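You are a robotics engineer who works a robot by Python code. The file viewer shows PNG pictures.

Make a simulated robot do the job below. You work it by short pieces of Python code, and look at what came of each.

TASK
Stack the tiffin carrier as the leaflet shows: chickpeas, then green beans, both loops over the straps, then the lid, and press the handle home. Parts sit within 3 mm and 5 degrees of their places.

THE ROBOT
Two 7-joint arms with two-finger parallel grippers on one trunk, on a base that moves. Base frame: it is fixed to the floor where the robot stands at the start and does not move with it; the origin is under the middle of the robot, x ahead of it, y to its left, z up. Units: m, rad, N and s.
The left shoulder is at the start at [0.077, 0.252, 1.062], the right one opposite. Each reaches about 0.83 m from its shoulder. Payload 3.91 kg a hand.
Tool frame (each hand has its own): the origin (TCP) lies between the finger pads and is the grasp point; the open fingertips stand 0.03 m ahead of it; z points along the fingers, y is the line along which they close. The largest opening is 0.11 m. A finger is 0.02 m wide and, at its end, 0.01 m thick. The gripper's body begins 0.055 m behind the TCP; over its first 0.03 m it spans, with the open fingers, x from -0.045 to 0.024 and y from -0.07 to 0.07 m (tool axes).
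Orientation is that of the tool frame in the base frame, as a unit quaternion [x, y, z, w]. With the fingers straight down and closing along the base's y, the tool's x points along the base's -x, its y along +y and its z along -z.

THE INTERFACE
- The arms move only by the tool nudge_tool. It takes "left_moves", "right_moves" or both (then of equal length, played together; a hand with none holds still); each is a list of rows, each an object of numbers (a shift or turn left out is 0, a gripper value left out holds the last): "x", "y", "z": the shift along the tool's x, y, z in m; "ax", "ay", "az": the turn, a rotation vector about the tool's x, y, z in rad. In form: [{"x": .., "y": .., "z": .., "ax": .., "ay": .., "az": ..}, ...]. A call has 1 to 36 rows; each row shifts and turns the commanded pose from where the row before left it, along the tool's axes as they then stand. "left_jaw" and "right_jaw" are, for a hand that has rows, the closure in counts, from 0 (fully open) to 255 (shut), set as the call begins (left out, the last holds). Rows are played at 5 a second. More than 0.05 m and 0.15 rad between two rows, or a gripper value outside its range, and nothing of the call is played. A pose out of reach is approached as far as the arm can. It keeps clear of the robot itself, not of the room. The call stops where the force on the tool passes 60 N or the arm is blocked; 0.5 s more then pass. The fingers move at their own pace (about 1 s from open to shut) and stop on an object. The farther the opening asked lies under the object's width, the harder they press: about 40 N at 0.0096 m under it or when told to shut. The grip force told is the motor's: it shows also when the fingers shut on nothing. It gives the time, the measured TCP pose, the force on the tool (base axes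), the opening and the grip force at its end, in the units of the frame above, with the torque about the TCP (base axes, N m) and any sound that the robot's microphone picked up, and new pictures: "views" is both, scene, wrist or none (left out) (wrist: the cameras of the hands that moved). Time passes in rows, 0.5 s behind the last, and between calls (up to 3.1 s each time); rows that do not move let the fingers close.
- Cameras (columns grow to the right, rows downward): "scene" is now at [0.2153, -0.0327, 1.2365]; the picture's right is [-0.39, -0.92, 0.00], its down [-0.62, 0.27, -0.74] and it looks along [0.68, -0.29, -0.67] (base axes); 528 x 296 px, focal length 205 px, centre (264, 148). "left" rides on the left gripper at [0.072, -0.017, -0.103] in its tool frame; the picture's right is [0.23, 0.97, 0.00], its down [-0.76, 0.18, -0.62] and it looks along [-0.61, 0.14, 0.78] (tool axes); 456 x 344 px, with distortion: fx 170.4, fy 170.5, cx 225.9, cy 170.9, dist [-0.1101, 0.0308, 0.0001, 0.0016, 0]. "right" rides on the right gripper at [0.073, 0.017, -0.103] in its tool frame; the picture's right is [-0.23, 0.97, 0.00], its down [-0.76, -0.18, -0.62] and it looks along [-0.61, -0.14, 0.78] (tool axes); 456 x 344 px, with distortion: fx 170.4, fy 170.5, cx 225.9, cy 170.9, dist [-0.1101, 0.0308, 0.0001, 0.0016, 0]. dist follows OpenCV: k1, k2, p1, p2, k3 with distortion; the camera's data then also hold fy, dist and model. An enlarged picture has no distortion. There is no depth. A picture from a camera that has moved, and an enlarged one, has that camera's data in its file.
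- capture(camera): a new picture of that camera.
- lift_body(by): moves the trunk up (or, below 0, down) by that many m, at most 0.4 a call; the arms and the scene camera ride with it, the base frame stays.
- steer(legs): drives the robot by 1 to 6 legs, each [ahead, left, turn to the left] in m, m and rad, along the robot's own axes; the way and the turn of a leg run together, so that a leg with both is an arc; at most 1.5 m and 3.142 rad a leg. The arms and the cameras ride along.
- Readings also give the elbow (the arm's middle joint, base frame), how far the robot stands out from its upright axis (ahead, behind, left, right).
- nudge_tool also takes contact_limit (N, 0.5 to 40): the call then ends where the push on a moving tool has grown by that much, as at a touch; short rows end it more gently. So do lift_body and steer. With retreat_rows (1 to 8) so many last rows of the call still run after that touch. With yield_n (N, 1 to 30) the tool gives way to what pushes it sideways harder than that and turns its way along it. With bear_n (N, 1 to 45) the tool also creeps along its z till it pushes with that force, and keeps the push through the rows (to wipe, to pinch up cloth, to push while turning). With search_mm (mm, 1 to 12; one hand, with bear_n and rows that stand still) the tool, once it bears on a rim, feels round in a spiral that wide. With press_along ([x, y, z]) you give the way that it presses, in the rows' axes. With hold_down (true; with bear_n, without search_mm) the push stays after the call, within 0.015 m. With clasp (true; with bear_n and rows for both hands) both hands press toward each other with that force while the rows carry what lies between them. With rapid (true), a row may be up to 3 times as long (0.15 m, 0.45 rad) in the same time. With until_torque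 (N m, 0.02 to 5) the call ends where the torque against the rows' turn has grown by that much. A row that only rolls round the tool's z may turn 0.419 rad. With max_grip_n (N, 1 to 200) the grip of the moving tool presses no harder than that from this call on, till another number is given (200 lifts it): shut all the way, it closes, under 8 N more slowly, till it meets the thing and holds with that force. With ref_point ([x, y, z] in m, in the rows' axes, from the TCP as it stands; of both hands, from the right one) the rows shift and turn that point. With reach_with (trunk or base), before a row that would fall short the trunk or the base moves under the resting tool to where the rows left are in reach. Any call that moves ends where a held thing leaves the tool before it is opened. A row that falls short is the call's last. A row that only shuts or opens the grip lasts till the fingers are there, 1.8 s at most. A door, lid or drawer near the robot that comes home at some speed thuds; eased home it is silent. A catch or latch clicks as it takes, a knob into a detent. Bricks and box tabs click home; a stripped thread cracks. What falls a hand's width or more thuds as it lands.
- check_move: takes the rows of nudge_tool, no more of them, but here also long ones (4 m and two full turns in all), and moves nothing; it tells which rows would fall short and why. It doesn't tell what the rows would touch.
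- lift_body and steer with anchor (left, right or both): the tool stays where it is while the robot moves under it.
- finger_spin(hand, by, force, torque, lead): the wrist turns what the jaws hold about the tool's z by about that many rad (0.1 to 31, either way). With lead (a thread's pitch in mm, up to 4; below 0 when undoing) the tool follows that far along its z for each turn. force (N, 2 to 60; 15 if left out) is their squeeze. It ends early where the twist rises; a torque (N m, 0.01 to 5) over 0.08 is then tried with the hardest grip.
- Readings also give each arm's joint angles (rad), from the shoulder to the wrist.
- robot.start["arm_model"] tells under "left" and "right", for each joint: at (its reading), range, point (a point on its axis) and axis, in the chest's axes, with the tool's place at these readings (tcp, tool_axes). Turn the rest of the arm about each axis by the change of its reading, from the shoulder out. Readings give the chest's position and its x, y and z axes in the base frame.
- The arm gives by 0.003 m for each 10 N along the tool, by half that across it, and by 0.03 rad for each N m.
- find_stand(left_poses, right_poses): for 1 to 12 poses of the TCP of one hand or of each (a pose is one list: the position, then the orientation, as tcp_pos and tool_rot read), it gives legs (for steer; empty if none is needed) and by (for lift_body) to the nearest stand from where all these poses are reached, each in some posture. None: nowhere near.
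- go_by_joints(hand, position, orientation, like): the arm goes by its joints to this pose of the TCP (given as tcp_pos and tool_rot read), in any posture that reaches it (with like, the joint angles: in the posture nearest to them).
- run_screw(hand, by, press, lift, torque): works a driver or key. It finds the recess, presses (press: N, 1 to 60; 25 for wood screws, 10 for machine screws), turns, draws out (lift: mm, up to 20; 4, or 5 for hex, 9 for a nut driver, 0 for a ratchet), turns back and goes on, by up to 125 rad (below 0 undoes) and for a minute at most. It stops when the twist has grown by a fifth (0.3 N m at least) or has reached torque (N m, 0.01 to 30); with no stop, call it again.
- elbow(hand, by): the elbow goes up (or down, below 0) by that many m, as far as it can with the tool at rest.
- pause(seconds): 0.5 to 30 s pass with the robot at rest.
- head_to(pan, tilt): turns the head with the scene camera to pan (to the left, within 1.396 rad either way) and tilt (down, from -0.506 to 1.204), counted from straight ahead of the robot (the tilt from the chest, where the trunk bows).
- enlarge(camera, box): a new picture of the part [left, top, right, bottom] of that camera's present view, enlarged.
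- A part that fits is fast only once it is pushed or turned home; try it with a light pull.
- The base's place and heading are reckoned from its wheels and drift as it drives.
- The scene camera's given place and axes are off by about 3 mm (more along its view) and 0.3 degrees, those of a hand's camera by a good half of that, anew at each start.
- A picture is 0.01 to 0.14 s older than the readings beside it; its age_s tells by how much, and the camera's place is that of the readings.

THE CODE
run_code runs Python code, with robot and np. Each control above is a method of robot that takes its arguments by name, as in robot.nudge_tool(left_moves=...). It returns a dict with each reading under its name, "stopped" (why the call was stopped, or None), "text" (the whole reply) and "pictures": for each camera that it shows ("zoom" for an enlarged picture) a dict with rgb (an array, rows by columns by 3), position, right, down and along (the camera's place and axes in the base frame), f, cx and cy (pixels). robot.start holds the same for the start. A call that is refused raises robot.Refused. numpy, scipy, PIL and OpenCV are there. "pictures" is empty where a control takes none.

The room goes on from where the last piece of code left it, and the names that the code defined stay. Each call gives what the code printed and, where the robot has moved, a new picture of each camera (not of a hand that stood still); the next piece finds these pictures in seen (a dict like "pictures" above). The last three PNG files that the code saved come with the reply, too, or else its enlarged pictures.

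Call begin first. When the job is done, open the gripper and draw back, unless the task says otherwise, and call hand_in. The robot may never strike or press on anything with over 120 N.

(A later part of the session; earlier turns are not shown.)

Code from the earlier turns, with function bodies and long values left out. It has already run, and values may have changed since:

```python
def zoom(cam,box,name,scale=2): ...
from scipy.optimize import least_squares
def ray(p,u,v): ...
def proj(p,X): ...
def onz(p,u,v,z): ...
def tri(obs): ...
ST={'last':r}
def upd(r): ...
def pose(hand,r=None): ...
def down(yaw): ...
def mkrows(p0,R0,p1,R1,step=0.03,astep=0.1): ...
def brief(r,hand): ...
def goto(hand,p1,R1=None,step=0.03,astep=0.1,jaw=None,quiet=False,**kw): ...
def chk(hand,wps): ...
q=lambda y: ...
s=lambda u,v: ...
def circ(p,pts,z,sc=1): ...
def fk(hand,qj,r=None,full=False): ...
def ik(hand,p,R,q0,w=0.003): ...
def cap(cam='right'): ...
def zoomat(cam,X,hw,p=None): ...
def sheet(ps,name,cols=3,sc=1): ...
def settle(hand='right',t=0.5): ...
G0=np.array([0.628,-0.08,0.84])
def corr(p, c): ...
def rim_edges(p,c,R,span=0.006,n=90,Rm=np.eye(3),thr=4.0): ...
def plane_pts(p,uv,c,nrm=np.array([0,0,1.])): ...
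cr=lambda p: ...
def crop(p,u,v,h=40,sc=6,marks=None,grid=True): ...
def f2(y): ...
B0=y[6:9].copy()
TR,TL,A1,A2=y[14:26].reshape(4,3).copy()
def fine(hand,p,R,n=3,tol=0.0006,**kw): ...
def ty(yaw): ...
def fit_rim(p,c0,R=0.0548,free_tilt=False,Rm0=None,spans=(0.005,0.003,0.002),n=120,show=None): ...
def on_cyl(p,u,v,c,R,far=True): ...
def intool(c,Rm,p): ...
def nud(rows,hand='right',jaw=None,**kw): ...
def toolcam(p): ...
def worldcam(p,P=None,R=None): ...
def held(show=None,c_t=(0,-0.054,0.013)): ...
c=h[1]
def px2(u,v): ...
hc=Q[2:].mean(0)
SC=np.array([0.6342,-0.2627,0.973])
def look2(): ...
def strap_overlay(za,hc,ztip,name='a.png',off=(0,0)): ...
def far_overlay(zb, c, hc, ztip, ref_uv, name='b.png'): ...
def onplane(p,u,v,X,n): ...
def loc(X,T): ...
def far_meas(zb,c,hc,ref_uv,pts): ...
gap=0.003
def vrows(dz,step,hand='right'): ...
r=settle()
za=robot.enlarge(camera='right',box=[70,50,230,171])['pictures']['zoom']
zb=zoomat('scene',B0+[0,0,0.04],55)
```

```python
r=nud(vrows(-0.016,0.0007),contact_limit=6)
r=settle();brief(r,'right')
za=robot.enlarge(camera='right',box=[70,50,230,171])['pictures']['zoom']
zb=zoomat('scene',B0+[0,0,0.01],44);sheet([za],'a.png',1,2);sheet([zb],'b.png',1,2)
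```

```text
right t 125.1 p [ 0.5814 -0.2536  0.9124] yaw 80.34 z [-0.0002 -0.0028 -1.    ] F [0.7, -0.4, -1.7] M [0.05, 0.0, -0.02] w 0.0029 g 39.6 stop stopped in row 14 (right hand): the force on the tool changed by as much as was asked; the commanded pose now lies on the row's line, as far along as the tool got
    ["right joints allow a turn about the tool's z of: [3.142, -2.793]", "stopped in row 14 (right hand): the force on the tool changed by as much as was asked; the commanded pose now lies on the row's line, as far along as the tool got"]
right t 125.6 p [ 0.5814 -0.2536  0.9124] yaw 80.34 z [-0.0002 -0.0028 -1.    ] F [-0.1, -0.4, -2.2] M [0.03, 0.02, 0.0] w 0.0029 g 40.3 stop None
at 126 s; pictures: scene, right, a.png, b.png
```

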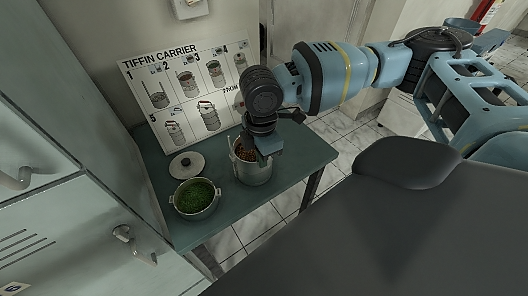

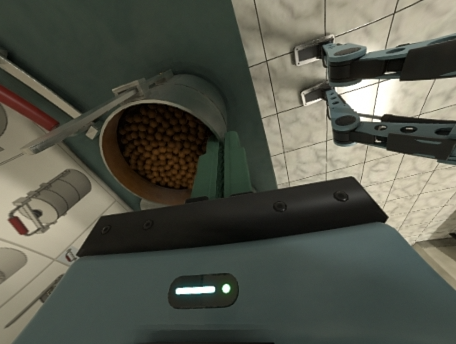

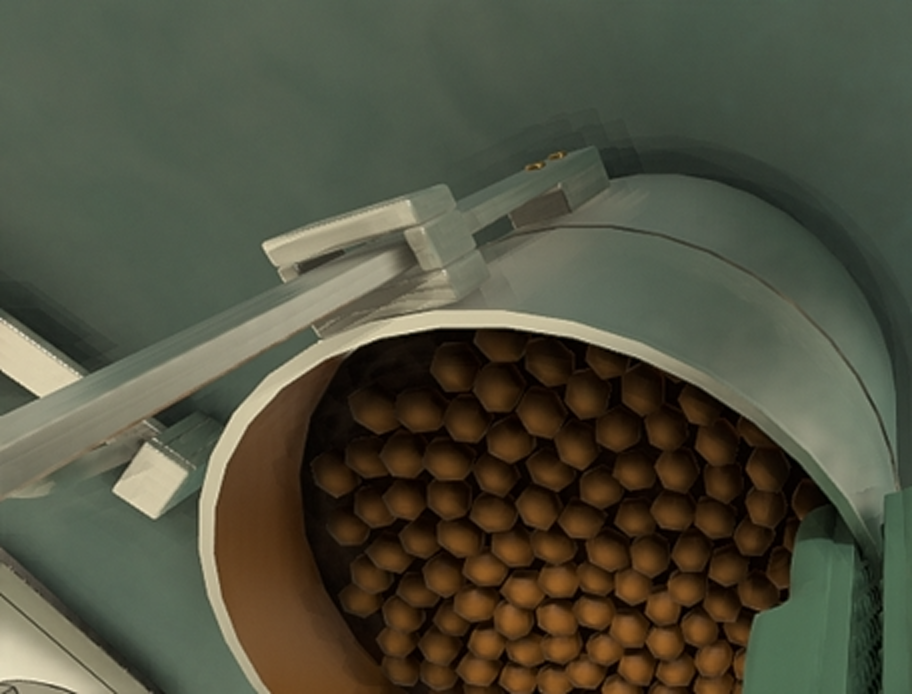

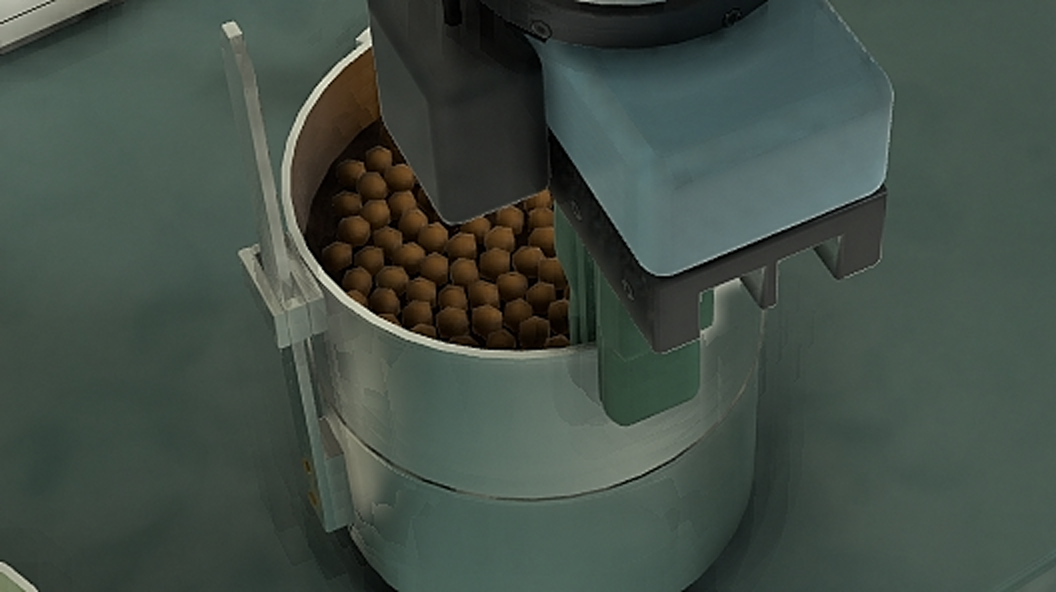

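```python
nud([{}]*3,jaw=205)
r=nud(vrows(0.03,0.006),contact_limit=4)
P,R=pose('right')
r=goto('right',(P[0],P[1],1.04),down(81),step=0.02)
r=goto('right',(0.63,-0.21,1.04),down(81),step=0.02);r=settle()
zB=zoomat('right',[0.634,-0.2625,0.90],80)
cB,RmB,q_=fit_rim(cr(zB),[0.634,-0.2625,0.90],free_tilt=True);print(cB,RmB[:,2],q_)
zb=zoomat('scene',B0+[0,0,0.04],55);sheet([zB],'a.png',1,2);sheet([zb],'b.png',1,2)
```

```text
right t 126.5 p [ 0.5814 -0.2535  0.9124] yaw 80.34 z [-0.0002 -0.0028 -1.    ] F [0.2, -0.4, -0.3] M [0.02, 0.0, 0.01] w 0.0219 g 0.2 stop None
    ["right joints allow a turn about the tool's z of: [3.142, -2.793]"]
right t 128.2 p [ 0.5819 -0.2528  0.9429] yaw 80.34 z [-0.0002 -0.0028 -1.    ] F [0.0, -0.1, 0.9] M [0.01, 0.03, 0.0] w 0.0219 g 0.0 stop None
    ["right joints allow a turn about the tool's z of: [3.142, -2.618]"]
right t 129.7 p [ 0.5806 -0.2545  1.0397] yaw 80.92 z [ 0.  0. -1.] F [-0.1, 0.3, -0.2] M [0.02, -0.03, 0.0] w 0.0219 g 0.1 stop None
    ["right joints allow a turn about the tool's z of: [3.316, -2.793]"]
right t 131.0 p [ 0.6316 -0.2081  1.0389] yaw 80.83 z [-0.0002 -0.0028 -1.    ] F [0.0, -0.7, -0.1] M [0.01, -0.01, 0.01] w 0.0219 g 0.0 stop None
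    ["right joints allow a turn about the tool's z of: [3.316, -2.618]"]
[ 0.6344 -0.263   0.9014] [-0.0021 -0.0027  1.    ] (119, 118, 0.05913400603946989)
at 131 s; pictures: scene, right, a.png, b.png
```

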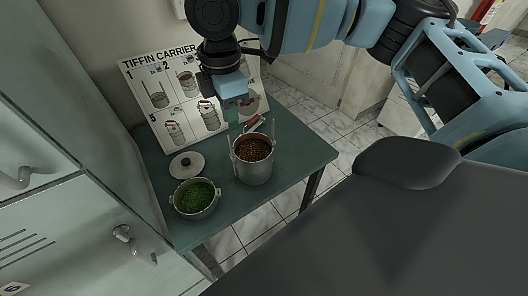

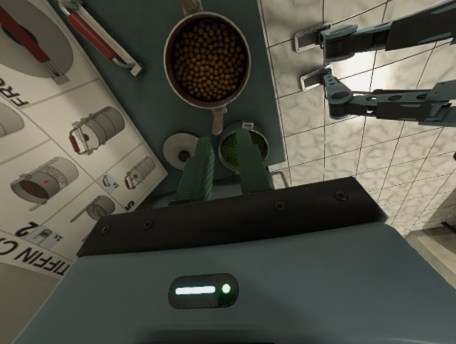

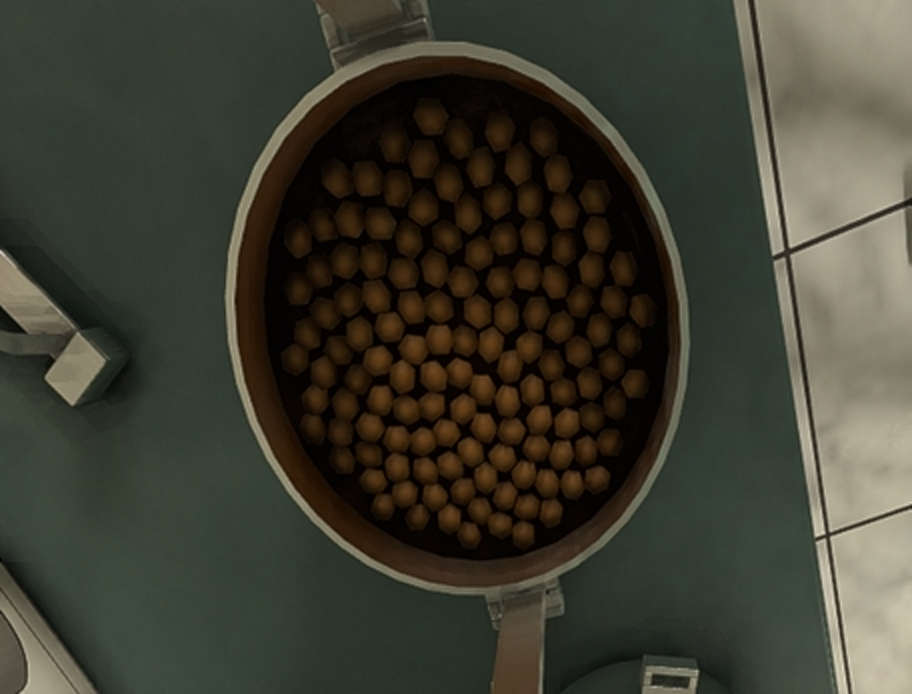

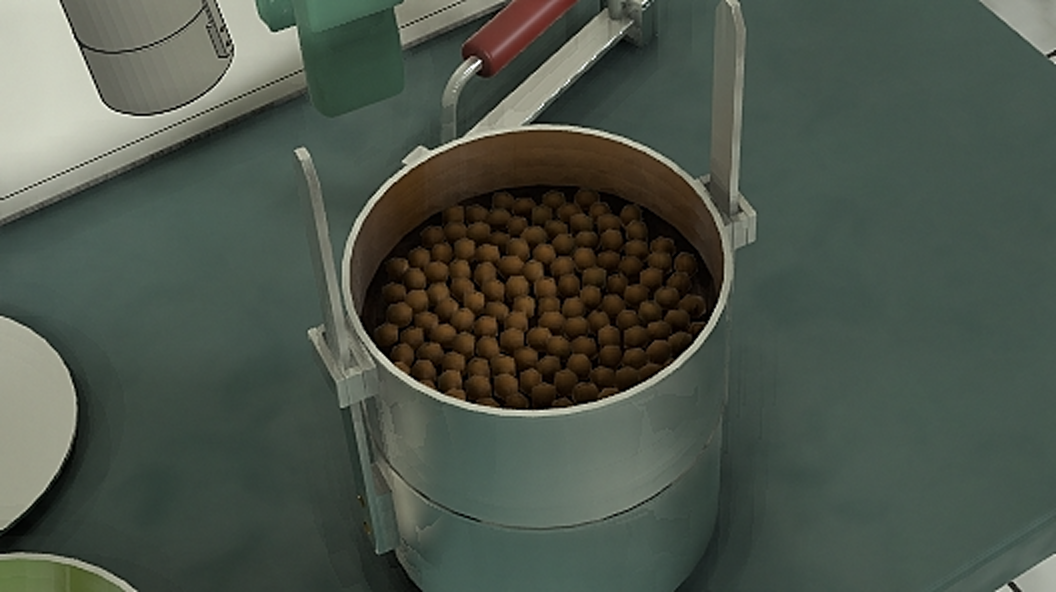

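```python
r=goto('right',(0.60,-0.11,1.03),down(63),step=0.02)
r=goto('right',(0.59,-0.075,0.94),down(63),step=0.01,contact_limit=5);r=settle();brief(r,'right')
zG=zoomat('right',G0,70)
cG,RmG,q_=fit_rim(cr(zG),G0+[0.002,0.002,0],spans=(0.009,0.005,0.003,0.002));print(cG,q_, fit_rim(worldcam(zG),cG)[0])
zb=zoomat('scene',G0+[0,0,0.08],110);sheet([zG],'a.png',1,2);sheet([zb],'b.png',1,2)
```

```text
right t 133.1 p [ 0.6008 -0.1124  1.0311] yaw 63.09 z [-0.0045 -0.0004 -1.    ] F [-0.4, -0.6, 0.1] M [-0.03, -0.02, 0.01] w 0.0219 g 0.0 stop None
    ["right joints allow a turn about the tool's z of: [2.793, -3.316]"]
right t 137.6 p [ 0.588  -0.0715  0.9407] yaw 62.77 z [ 0.  0. -1.] F [-0.1, -0.3, -1.5] M [-0.04, 0.03, 0.01] w 0.0219 g 0.0 stop None
    ["right joints allow a turn about the tool's z of: [2.618, -3.316]"]
right t 138.1 p [ 0.5879 -0.0714  0.9407] yaw 62.93 z [ 0.0007  0.0027 -1.    ] F [-0.4, -1.1, 0.1] M [-0.02, 0.01, 0.03] w 0.0219 g 0.0 stop None
[ 0.6443 -0.0778  0.8292] (106, 104, 0.05187235553118577) [ 0.6418 -0.0766  0.8284]
at 138 s; pictures: scene, right, a.png, b.png
```

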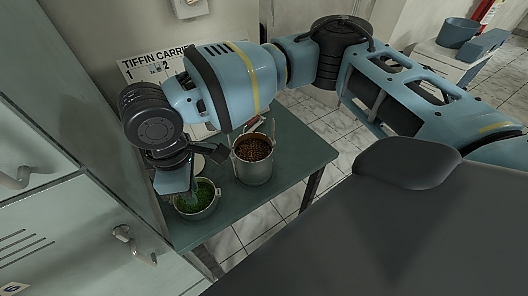

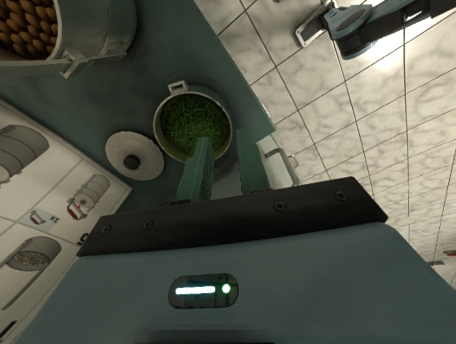

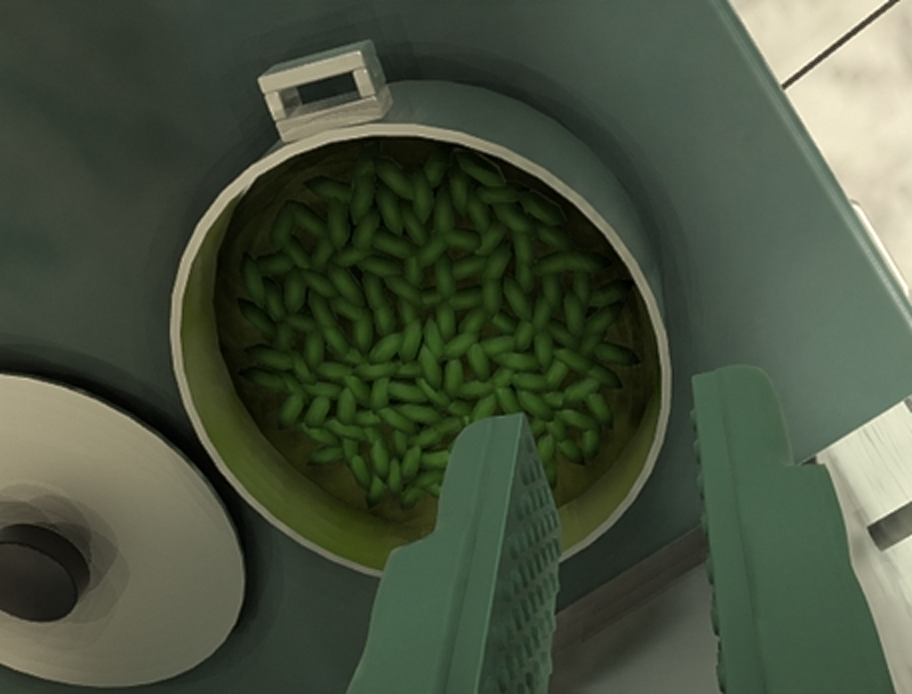

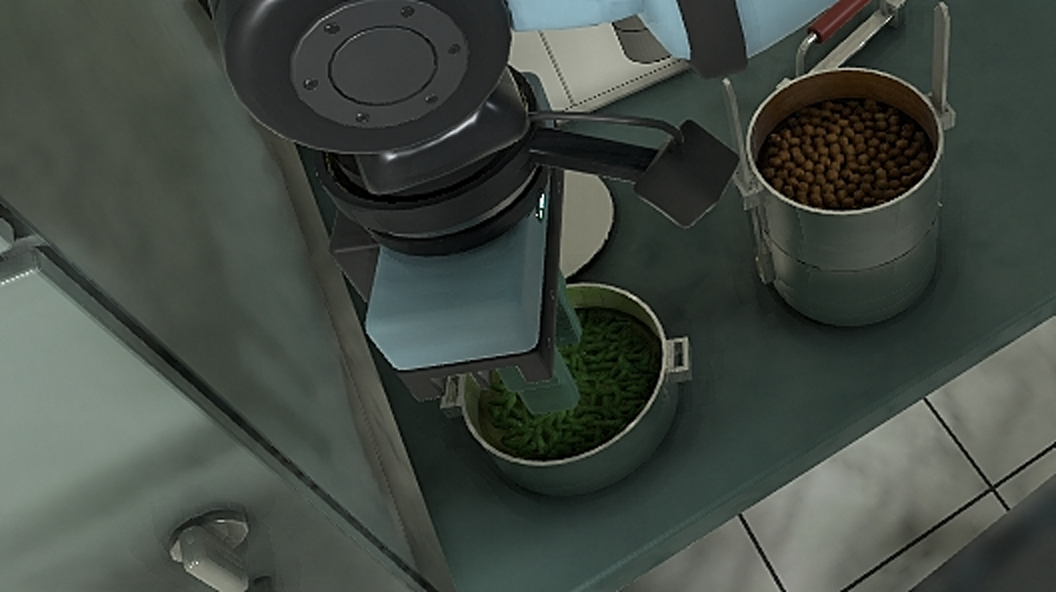

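```python
pg=cr(zG)
Q=np.array([onz(pg,*px2(u,v),cG[2]-0.0041) for u,v in [(258,79),(360,49)]]);m=Q.mean(0)
print(np.linalg.norm(Q[0]-Q[1]),np.linalg.norm((m-cG)[:2]),'yaw',np.degrees(np.arctan2(*(cG-m)[[1,0]])))
for u,v in [(215,320),(250,420),(310,480),(400,523),(600,476)]: print(on_cyl(pg,*px2(u,v),cG,0.053)-cG)
print(ST['last']['right_joint angles'],ST['last']['right_elbow'])
def armclear(qj,pt):
    P,R,pts=fk('right',qj,full=True);best=9
    for a,b in[(pts[3],pts[4]),(pts[4],pts[5])]:
        t=np.clip((pt-a)@(b-a)/((b-a)@(b-a)),0,1);best=min(best,np.linalg.norm(a+t*(b-a)-pt))
    return best
q0=np.array(ST['last']['right_joint angles'])
print('now',armclear(q0,TL),armclear(q0,TR))
def ik_near(p,R,q0):
    def f(qj):
        P,Rm=fk('right',qj);return np.r_[(P-p)*3,(Rm*R.inv()).as_rotvec(),0.003*(qj-q0)]
    return least_squares(f,q0).x
qq=ik_near(np.array([0.595,-0.053,0.842]),down(63),q0);print(qq,armclear(qq,TL),armclear(qq,TR),fk('right',qq,full=True)[2][3:6])
zL=zoomat('right',[0.76,-0.10,0.80],50);sheet([zL],'a.png',1,2)
```

```text
0.02069619051768 0.06572555890325907 yaw 62.701664690559774
[ 0.0364 -0.0385 -0.0242]
[ 0.0501 -0.0172 -0.022 ]
[ 0.0529  0.0038 -0.0228]
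[ 0.045   0.028  -0.0229]
[-0.0051  0.0528 -0.025 ]
[2.073, 0.405, -1.653, 1.885, 1.587, -1.496, 0.38] [0.5276, -0.3751, 1.1511]
now 0.17831618299866972 0.18624512965939735
[ 1.9185  0.3196 -1.7654  1.7599  1.42   -1.3668  0.368 ] 0.10761942830079727 0.13074493989110125 [[ 0.5345 -0.3483  1.0986]
 [ 0.5739 -0.2564  1.0744]
 [ 0.5951 -0.053   1.0321]]
at 138 s; pictures: a.png
```

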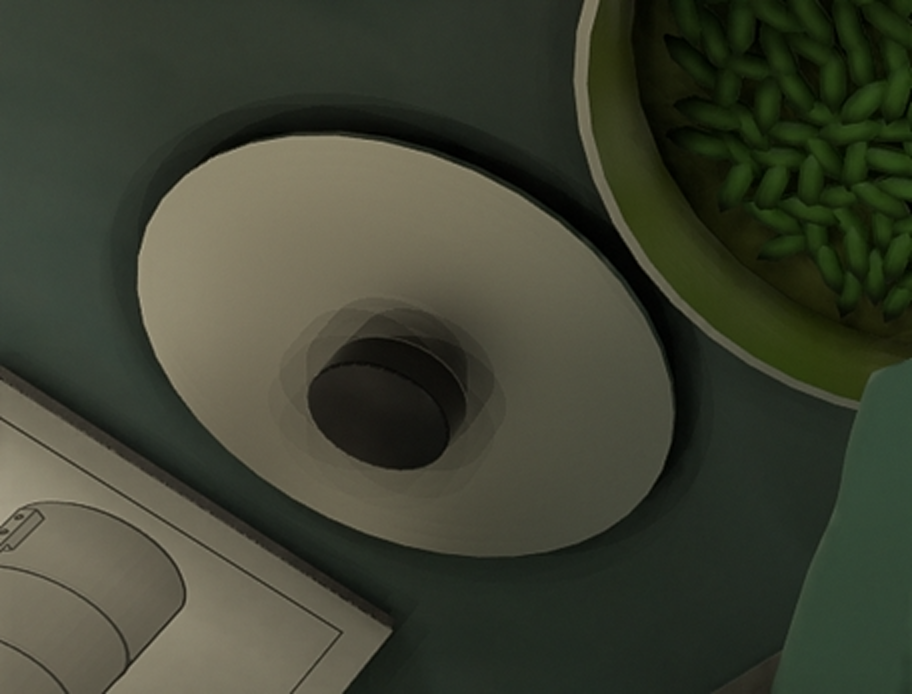

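```python
yawG=62.7
G1=np.array([0.643,-0.0772,0.828]);PG=G1+0.0538*ty(yawG);print(PG)
r=goto('right',(PG[0],PG[1],0.872),down(yawG),step=0.005,contact_limit=4);r=settle();brief(r,'right')
h=held(c_t=(0,-0.054,0.044))
zb=zoomat('scene',G0+[0,-0.05,0.1],130);sheet([h[0]],'a.png',1,2);sheet([zb],'b.png',1,2)
```

```text
[ 0.5952 -0.0525  0.828 ]
right t 141.5 p [ 0.5972 -0.0555  0.8704] yaw 62.67 z [-0.001   0.0017 -1.    ] F [0.2, 0.1, -0.2] M [-0.01, 0.0, -0.02] w 0.0219 g 0.1 stop None
    ["right joints allow a turn about the tool's z of: [2.618, -3.316]"]
right t 142.0 p [ 0.5973 -0.0556  0.8701] yaw 62.67 z [-0.001   0.0017 -1.    ] F [0.5, -0.4, -0.1] M [0.01, 0.03, 0.01] w 0.0219 g 0.0 stop None
in tool [-0.0012 -0.0505  0.043 ] [ 0.0004 -0.0012 -1.    ] (107, 102, 0.07647315052851378)
at 142 s; pictures: scene, right, a.png, b.png
```

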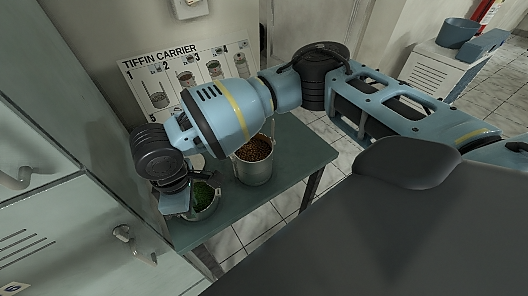

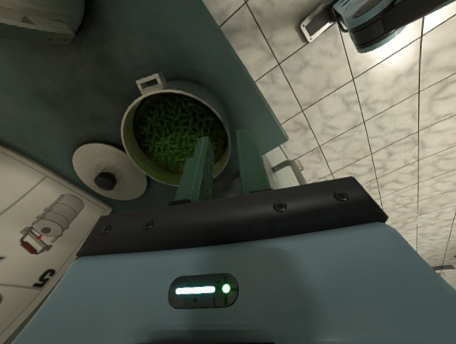

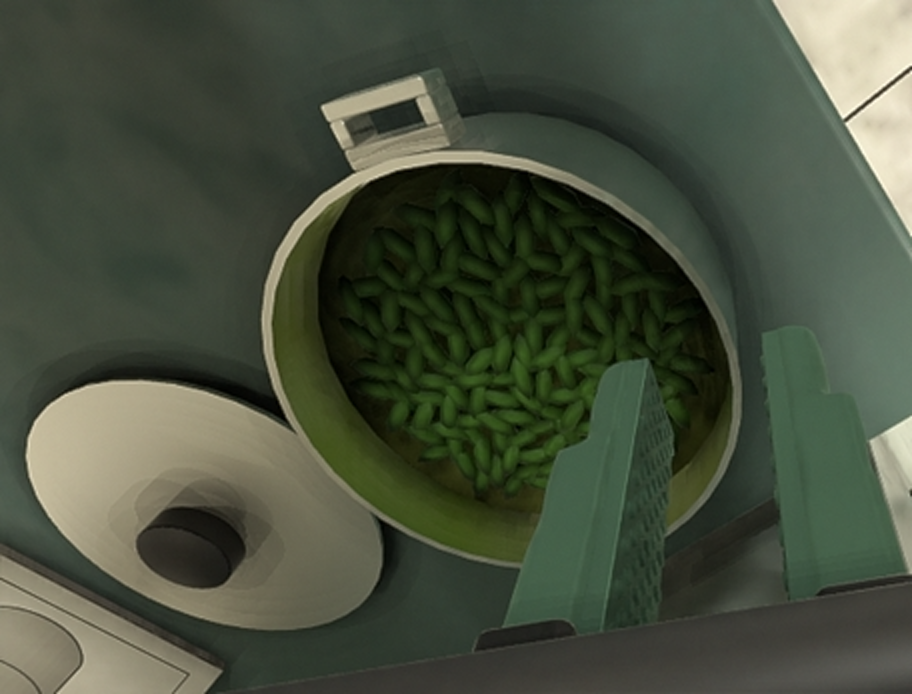

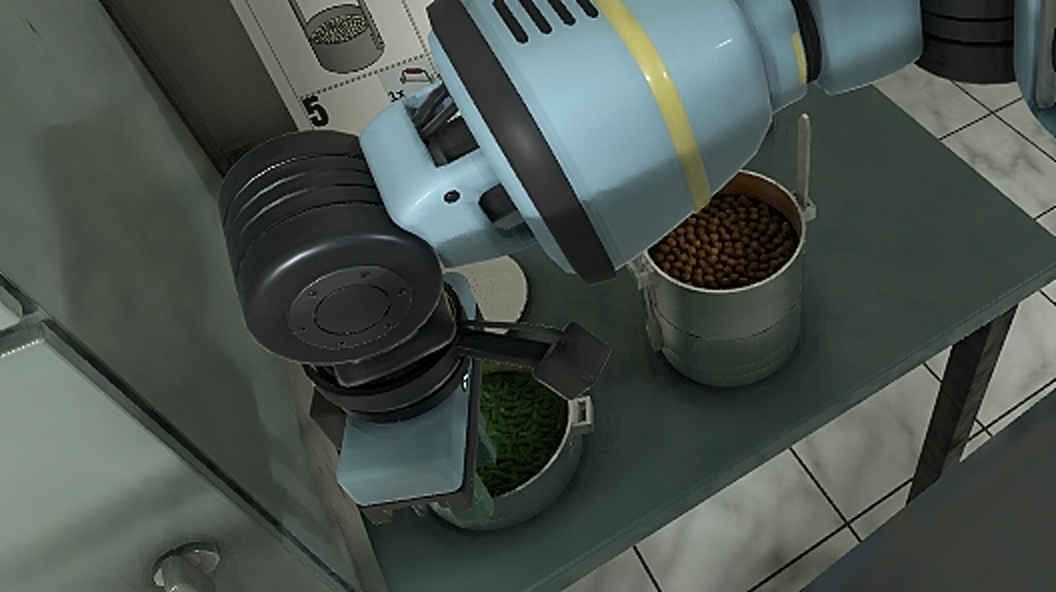

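```python
r=upd(robot.elbow(hand='right',by=0.05));brief(r,'right');print(r['right_elbow'],r['right_joint angles'])
nud([{'x':-0.0012,'y':0.0033}])
h=held(c_t=(0,-0.054,0.044))
d=h[1]-[0,-0.0538,0.0127]
nud([{'x':float(d[0]),'y':float(d[1])}]+[{'z':float(d[2]/10)}]*10,contact_limit=4);r=settle();brief(r,'right')
h=held()
zb=zoomat('scene',G0+[0,-0.05,0.1],130);sheet([h[0]],'a.png',1,2);sheet([zb],'b.png',1,2)
```

```text
right t 142.9 p [ 0.5971 -0.056   0.8713] yaw 62.67 z [-0.001   0.0017 -1.    ] F [-0.3, -0.4, 0.0] M [0.01, -0.02, 0.01] w 0.0219 g 0.0 stop None
[0.5379, -0.3377, 1.1641] [2.126, 0.29, -1.939, 1.782, 1.595, -1.22, 0.38]
right t 143.4 p [ 0.595  -0.0535  0.8703] yaw 62.67 z [-0.001   0.0017 -1.    ] F [-0.7, 0.0, 0.4] M [0.0, 0.01, 0.0] w 0.0219 g 0.1 stop None
    ["right joints allow a turn about the tool's z of: [2.618, -3.316]"]
in tool [ 0.0002 -0.0531  0.0428] [ 0.0005 -0.0021 -1.    ] (106, 103, 0.07001114835093401)
right t 146.0 p [ 0.5949 -0.0533  0.8422] yaw 62.67 z [-0.001   0.0017 -1.    ] F [-0.4, -0.5, -0.1] M [-0.01, 0.02, 0.0] w 0.0219 g 0.0 stop None
    ["right joints allow a turn about the tool's z of: [2.618, -3.316]"]
right t 146.5 p [ 0.5947 -0.0536  0.842 ] yaw 62.67 z [-0.001   0.0017 -1.    ] F [-0.5, 0.0, -0.7] M [-0.02, 0.03, 0.02] w 0.0219 g 0.1 stop None
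in tool [-0.0001 -0.0546  0.0138] [ 0.0006 -0.0011 -1.    ] (95, 91, 0.06679700831938029)
at 147 s; pictures: scene, right, a.png, b.png
```

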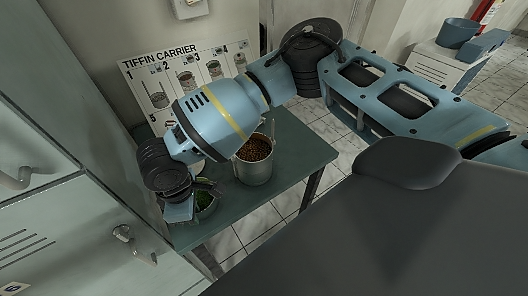

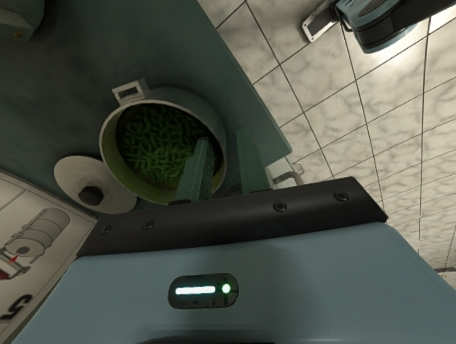

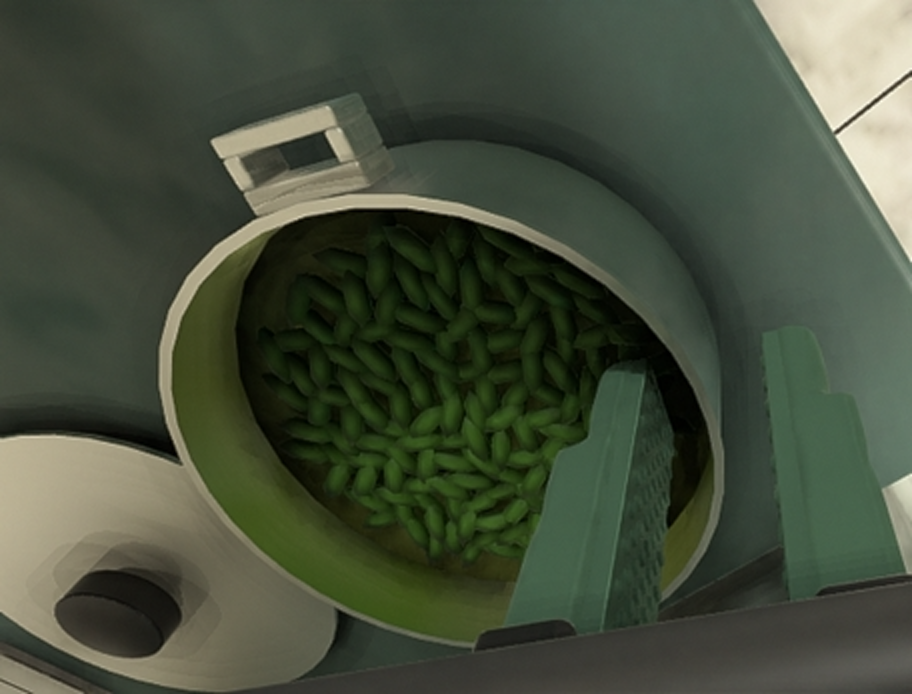

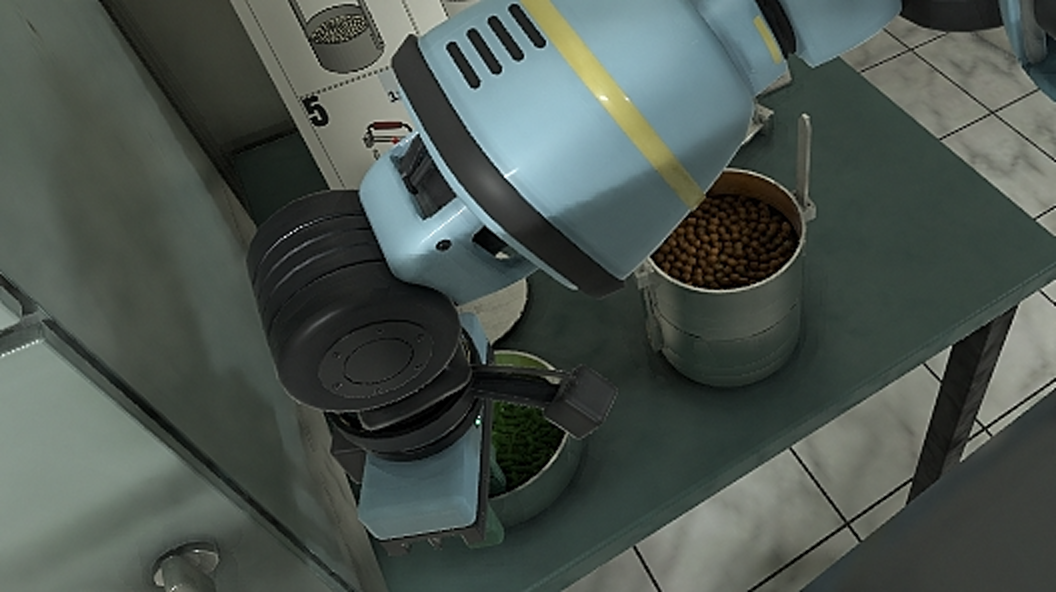

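```python
nud([{'y':-0.0005,'z':0.0007}])
nud([{}]*3,jaw=235)
nud([{}]*4,jaw=255)
nud([{'z':-0.004}]*5);r=settle();brief(r,'right')
h=held('b.png')
zl_=robot.enlarge(camera='right',box=[92,64,168,121])['pictures']['zoom']
sheet([zl_],'a.png',1,2)
```

```text
right t 147.1 p [ 0.5958 -0.0535  0.8408] yaw 62.67 z [-0.001   0.0017 -1.    ] F [-0.6, -0.6, -0.7] M [-0.01, 0.02, -0.01] w 0.0219 g 0.1 stop None
    ["right joints allow a turn about the tool's z of: [2.618, -3.316]"]
right t 148.1 p [ 0.5959 -0.0535  0.8408] yaw 62.67 z [-0.001   0.0017 -1.    ] F [0.1, 0.6, -0.7] M [0.0, 0.0, -0.02] w 0.0082 g 0.1 stop None
    ["right joints allow a turn about the tool's z of: [2.618, -3.316]"]
right t 149.3 p [ 0.5958 -0.0534  0.8408] yaw 62.52 z [ 0.  0. -1.] F [-0.7, 0.6, 0.1] M [-0.03, 0.01, 0.05] w 0.0028 g 40.1 stop None
    ["right joints allow a turn about the tool's z of: [2.618, -3.316]"]
right t 150.8 p [ 0.5954 -0.0553  0.8606] yaw 62.52 z [ 0.  0. -1.] F [0.5, -0.7, -2.4] M [0.09, 0.14, -0.04] w 0.0028 g 39.8 stop None
    ["right joints allow a turn about the tool's z of: [2.618, -3.316]"]
right t 151.3 p [ 0.5955 -0.0554  0.8607] yaw 62.52 z [ 0.001  -0.0017 -1.    ] F [0.4, -0.1, -2.5] M [0.05, 0.15, -0.01] w 0.0028 g 40.3 stop None
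in tool [ 0.     -0.0536  0.0133] [ 0.0006 -0.0037 -1.    ] (74, 66, 0.06373680766394095)
at 151 s; pictures: scene, right, b.png, a.png
```

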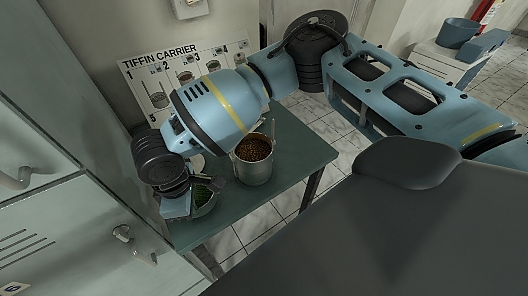

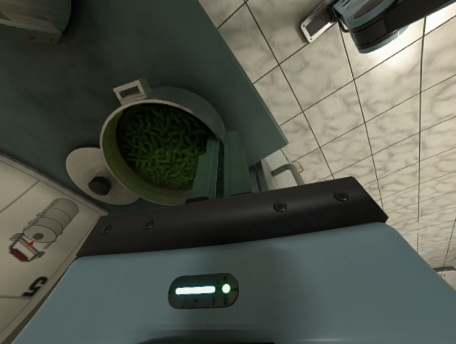

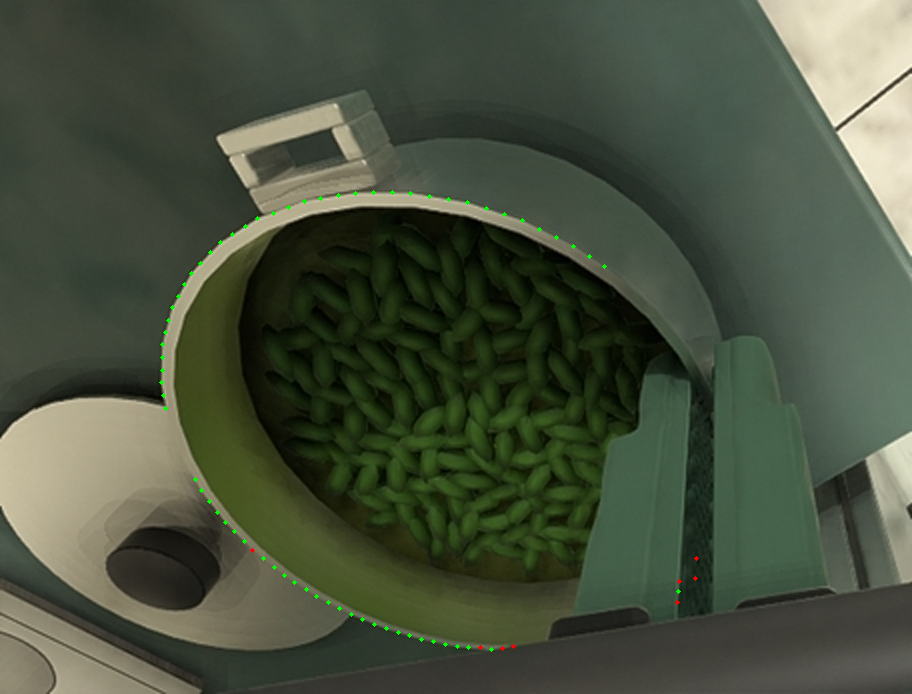

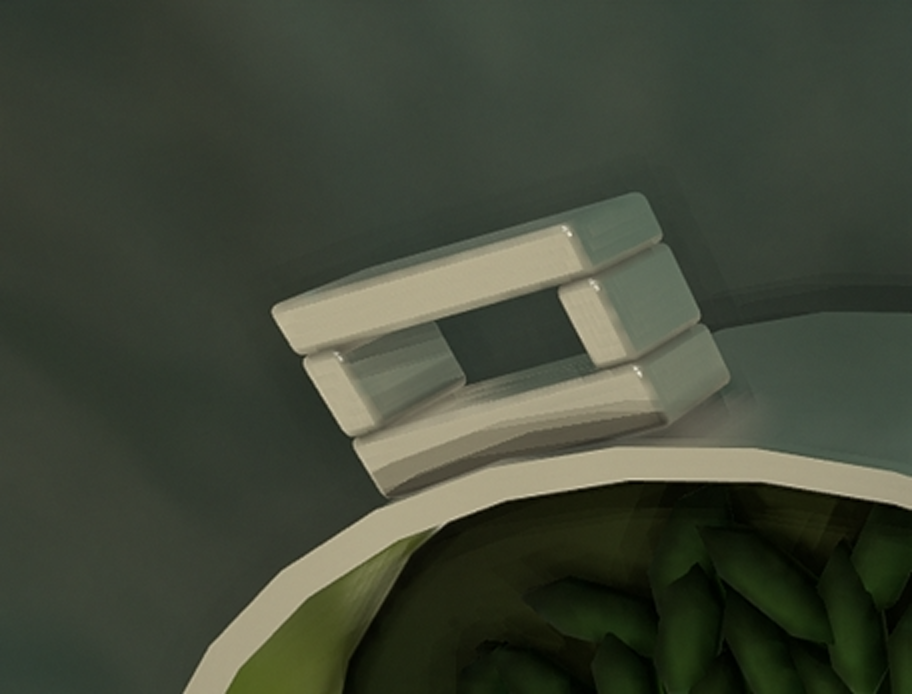

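```python
pt=toolcam(zl_);c=h[1]
Q=np.array([onz(pt,*px2(u,v),c[2]+0.0041) for u,v in [(271,309),(571,224),(339,349),(557,285),(596,368),(381,427)]])
hc=Q[2:].mean(0);yt=np.degrees(np.arctan2(*(hc-c)[[1,0]]));print('hole',hc,'yaw in tool',yt,np.degrees(np.arctan2(*(Q[:2].mean(0)-c)[[1,0]])))
yaw=80.8+yt
Pg=SC-down(yaw).apply(c);print(Pg,yaw)
P,R=pose('right')
chk('right',[((P[0],P[1],1.05),R),((Pg[0],Pg[1],1.05),down(yaw))])
r=goto('right',(P[0],P[1],1.05),down(yawG),step=0.015)
if abs(r['right_tcp_pos'][2]-1.05)<0.005:
    r=goto('right',(Pg[0],Pg[1],1.05),down(yaw),step=0.015,astep=0.06);r=settle()
    r=goto('right',(Pg[0],Pg[1],1.036),down(yaw),step=0.004);r=settle();brief(r,'right')
    za=robot.enlarge(camera='right',box=[92,64,168,121])['pictures']['zoom'];za['tcp']=pose('right')
    zb=zoomat('scene',TL+[0,0,0.022],22)
    sheet([za],'a.png',1,2);sheet([zb],'b.png',1,2)
```

```text
hole [ 0.0604 -0.0534  0.0174] yaw in tool 0.19063351480258967 0.30195706870343636
[ 0.5812 -0.2543  0.9863] 80.99063351480258
every row is in reach
right t 154.3 p [ 0.5938 -0.0531  1.0496] yaw 62.52 z [ 0.001  -0.0017 -1.    ] F [-0.4, -0.1, -1.9] M [0.03, 0.1, -0.01] w 0.0028 g 39.9 stop None
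    ["right joints allow a turn about the tool's z of: [3.142, -3.316]"]
right t 157.5 p [ 0.5822 -0.2527  1.0493] yaw 81.08 z [-0.0028  0.0002 -1.    ] F [-1.5, -0.3, -2.6] M [0.01, 0.13, 0.03] w 0.0028 g 39.7 stop None
    ["right joints allow a turn about the tool's z of: [3.491, -2.618]"]
right t 159.2 p [ 0.5832 -0.2546  1.0375] yaw 81.08 z [-0.0039  0.0046 -1.    ] F [-1.1, 0.7, -3.0] M [0.01, 0.15, -0.05] w 0.0028 g 39.3 stop None
    ["right joints allow a turn about the tool's z of: [3.316, -2.618]"]
right t 159.7 p [ 0.5831 -0.2547  1.0375] yaw 81.24 z [-0.0022  0.0087 -1.    ] F [-0.3, 0.2, -2.1] M [0.07, 0.14, -0.01] w 0.0028 g 40.1 stop None
at 160 s; pictures: scene, right, a.png, b.png
```

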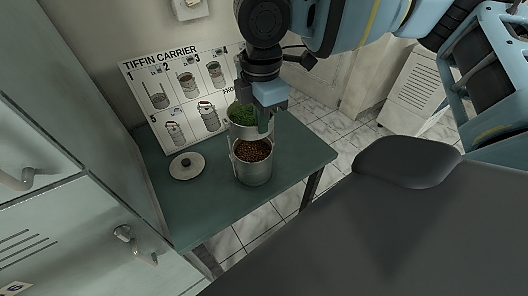

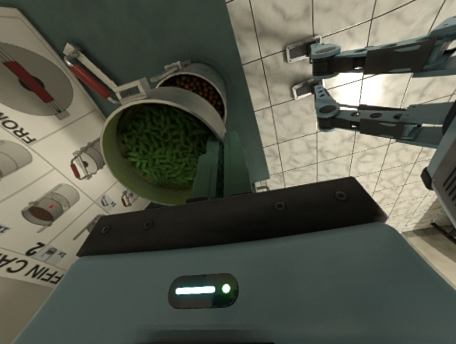

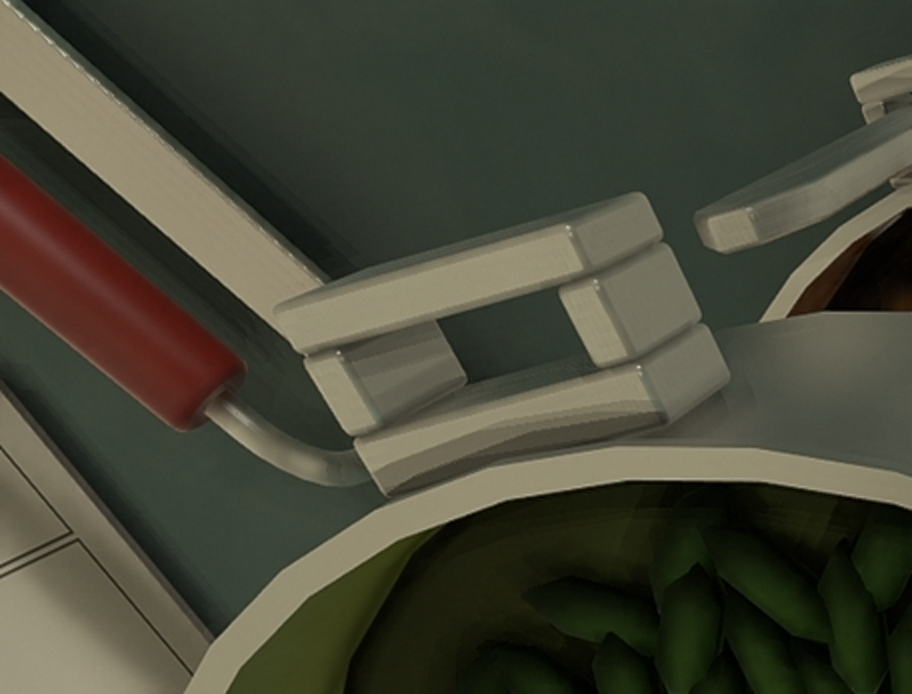

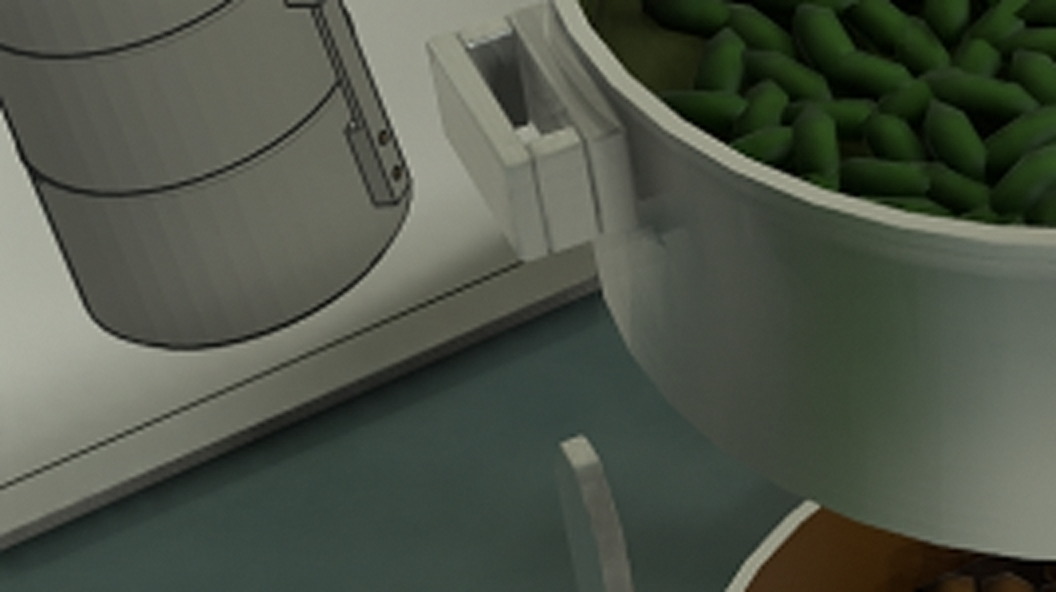

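```python
for gap in(0.035,0.036,0.037):
    print('near',(onz(toolcam(za),*px2(733,231),hc[2]+0.012+gap)-hc)*1000)
    far_meas(zb,c,hc,(508,168),[((580,451),0.012+gap)])
far_meas(zb,c,hc,(508,168),[((426,41),0),((523,262),0.012),((552,254),0.012),((597,235),0.012)])
```

```text
near [-0.6636  0.0925 47.    ]
(580, 451) 0.047 [-1.089   0.5464 47.    ]
near [-0.7346 -0.3271 48.    ]
(580, 451) 0.048 [-0.8369 -0.4479 48.    ]
near [-0.8056 -0.7467 49.    ]
(580, 451) 0.049 [-0.5849 -1.4421 49.    ]
(426, 41) 0 [-5.767  -9.7099  0.    ]
(523, 262) 0.012 [-5.4839  9.8175 12.    ]
(552, 254) 0.012 [-2.7264 10.0582 12.    ]
(597, 235) 0.012 [ 1.9033  9.5925 12.    ]
at 160 s; pictures: none, as the robot has not moved
```

```python
nud([{'x':-0.0007,'y':-0.0004}]+[{'z':0.003}]*11,contact_limit=3);r=settle();brief(r,'right')
za,zb=look2()
```

```text
right t 162.5 p [ 0.5817 -0.2557  1.004 ] yaw 81.24 z [-0.0022  0.0087 -1.    ] F [-0.6, -0.6, -2.3] M [0.01, 0.11, -0.03] w 0.0028 g 39.9 stop None
    ["right joints allow a turn about the tool's z of: [3.316, -2.618]"]
right t 163.0 p [ 0.5816 -0.2557  1.004 ] yaw 81.24 z [-0.0022  0.0087 -1.    ] F [-0.7, 0.2, -2.3] M [0.02, 0.13, -0.03] w 0.0028 g 39.9 stop None
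at 163 s; pictures: scene, right, a.png, b.png
```

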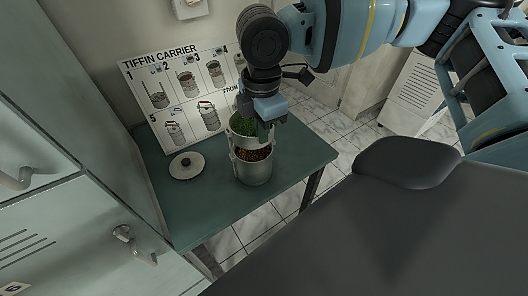

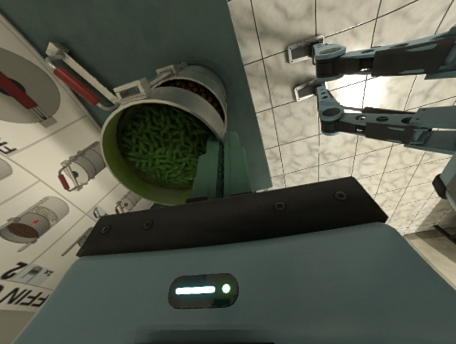

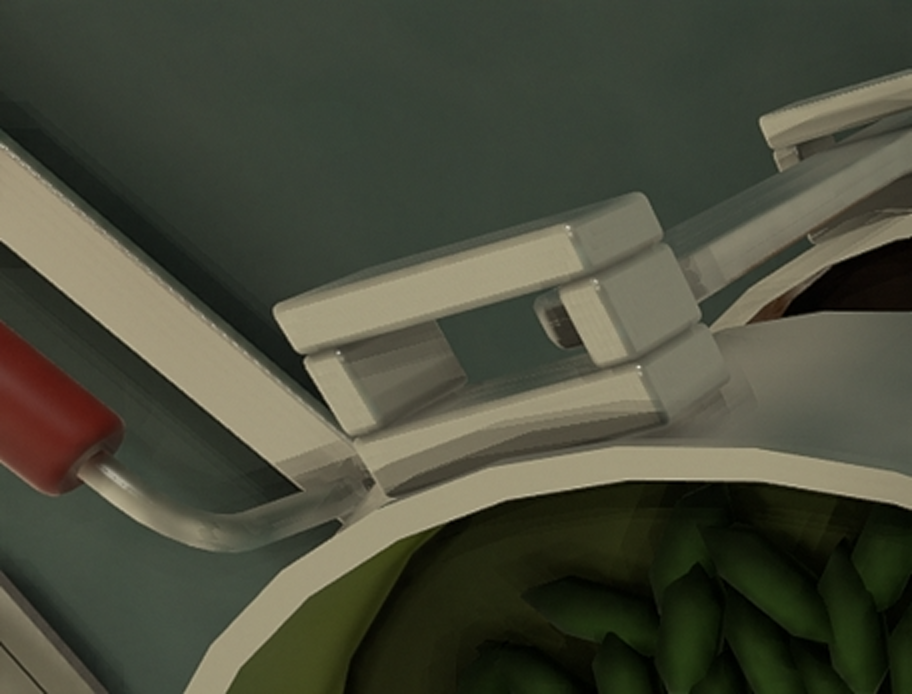

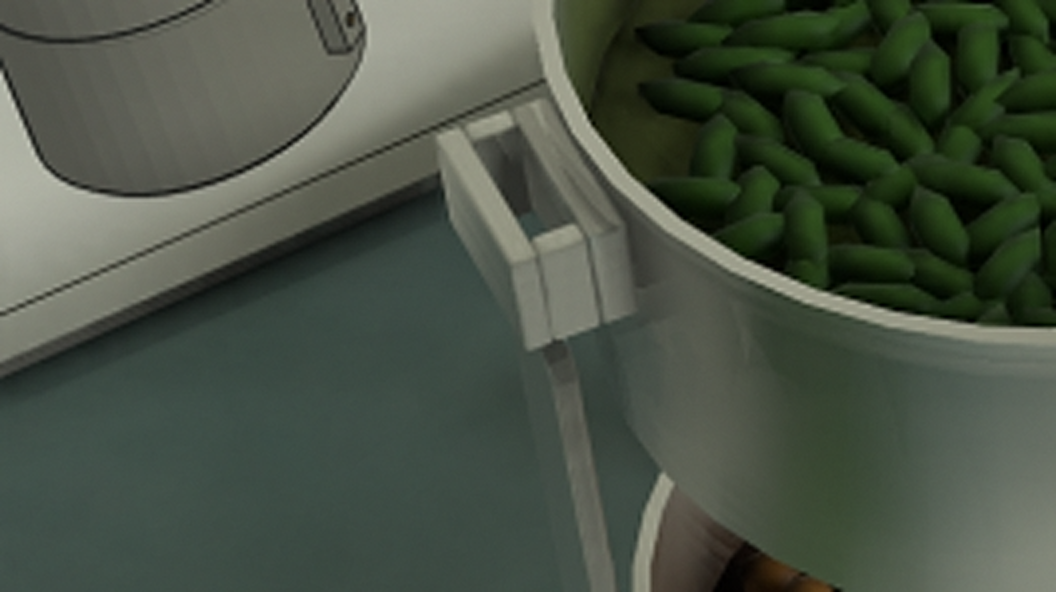

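```python
nud([{'x':-0.0009}])
r=nud([{'z':0.0008}]*28,contact_limit=2.5)
r=settle();brief(r,'right')
za,zb=look2()
```

```text
right t 163.4 p [ 0.5828 -0.2542  1.0028] yaw 81.08 z [-0.0024  0.0059 -1.    ] F [0.3, 0.1, -2.2] M [0.01, 0.12, -0.01] w 0.0028 g 40.0 stop None
    ["right joints allow a turn about the tool's z of: [3.316, -2.618]"]
right t 169.5 p [ 0.5817 -0.2539  0.9813] yaw 81.08 z [-0.0022  0.0087 -1.    ] F [-0.7, 0.2, -2.8] M [0.02, 0.12, 0.01] w 0.0028 g 40.2 stop None
    ["right joints allow a turn about the tool's z of: [3.316, -2.618]"]
right t 170.0 p [ 0.5817 -0.2538  0.9813] yaw 81.08 z [-0.0022  0.0087 -1.    ] F [-0.2, 0.3, -2.2] M [0.02, 0.09, 0.03] w 0.0028 g 39.7 stop None
at 170 s; pictures: scene, right, a.png, b.png
```

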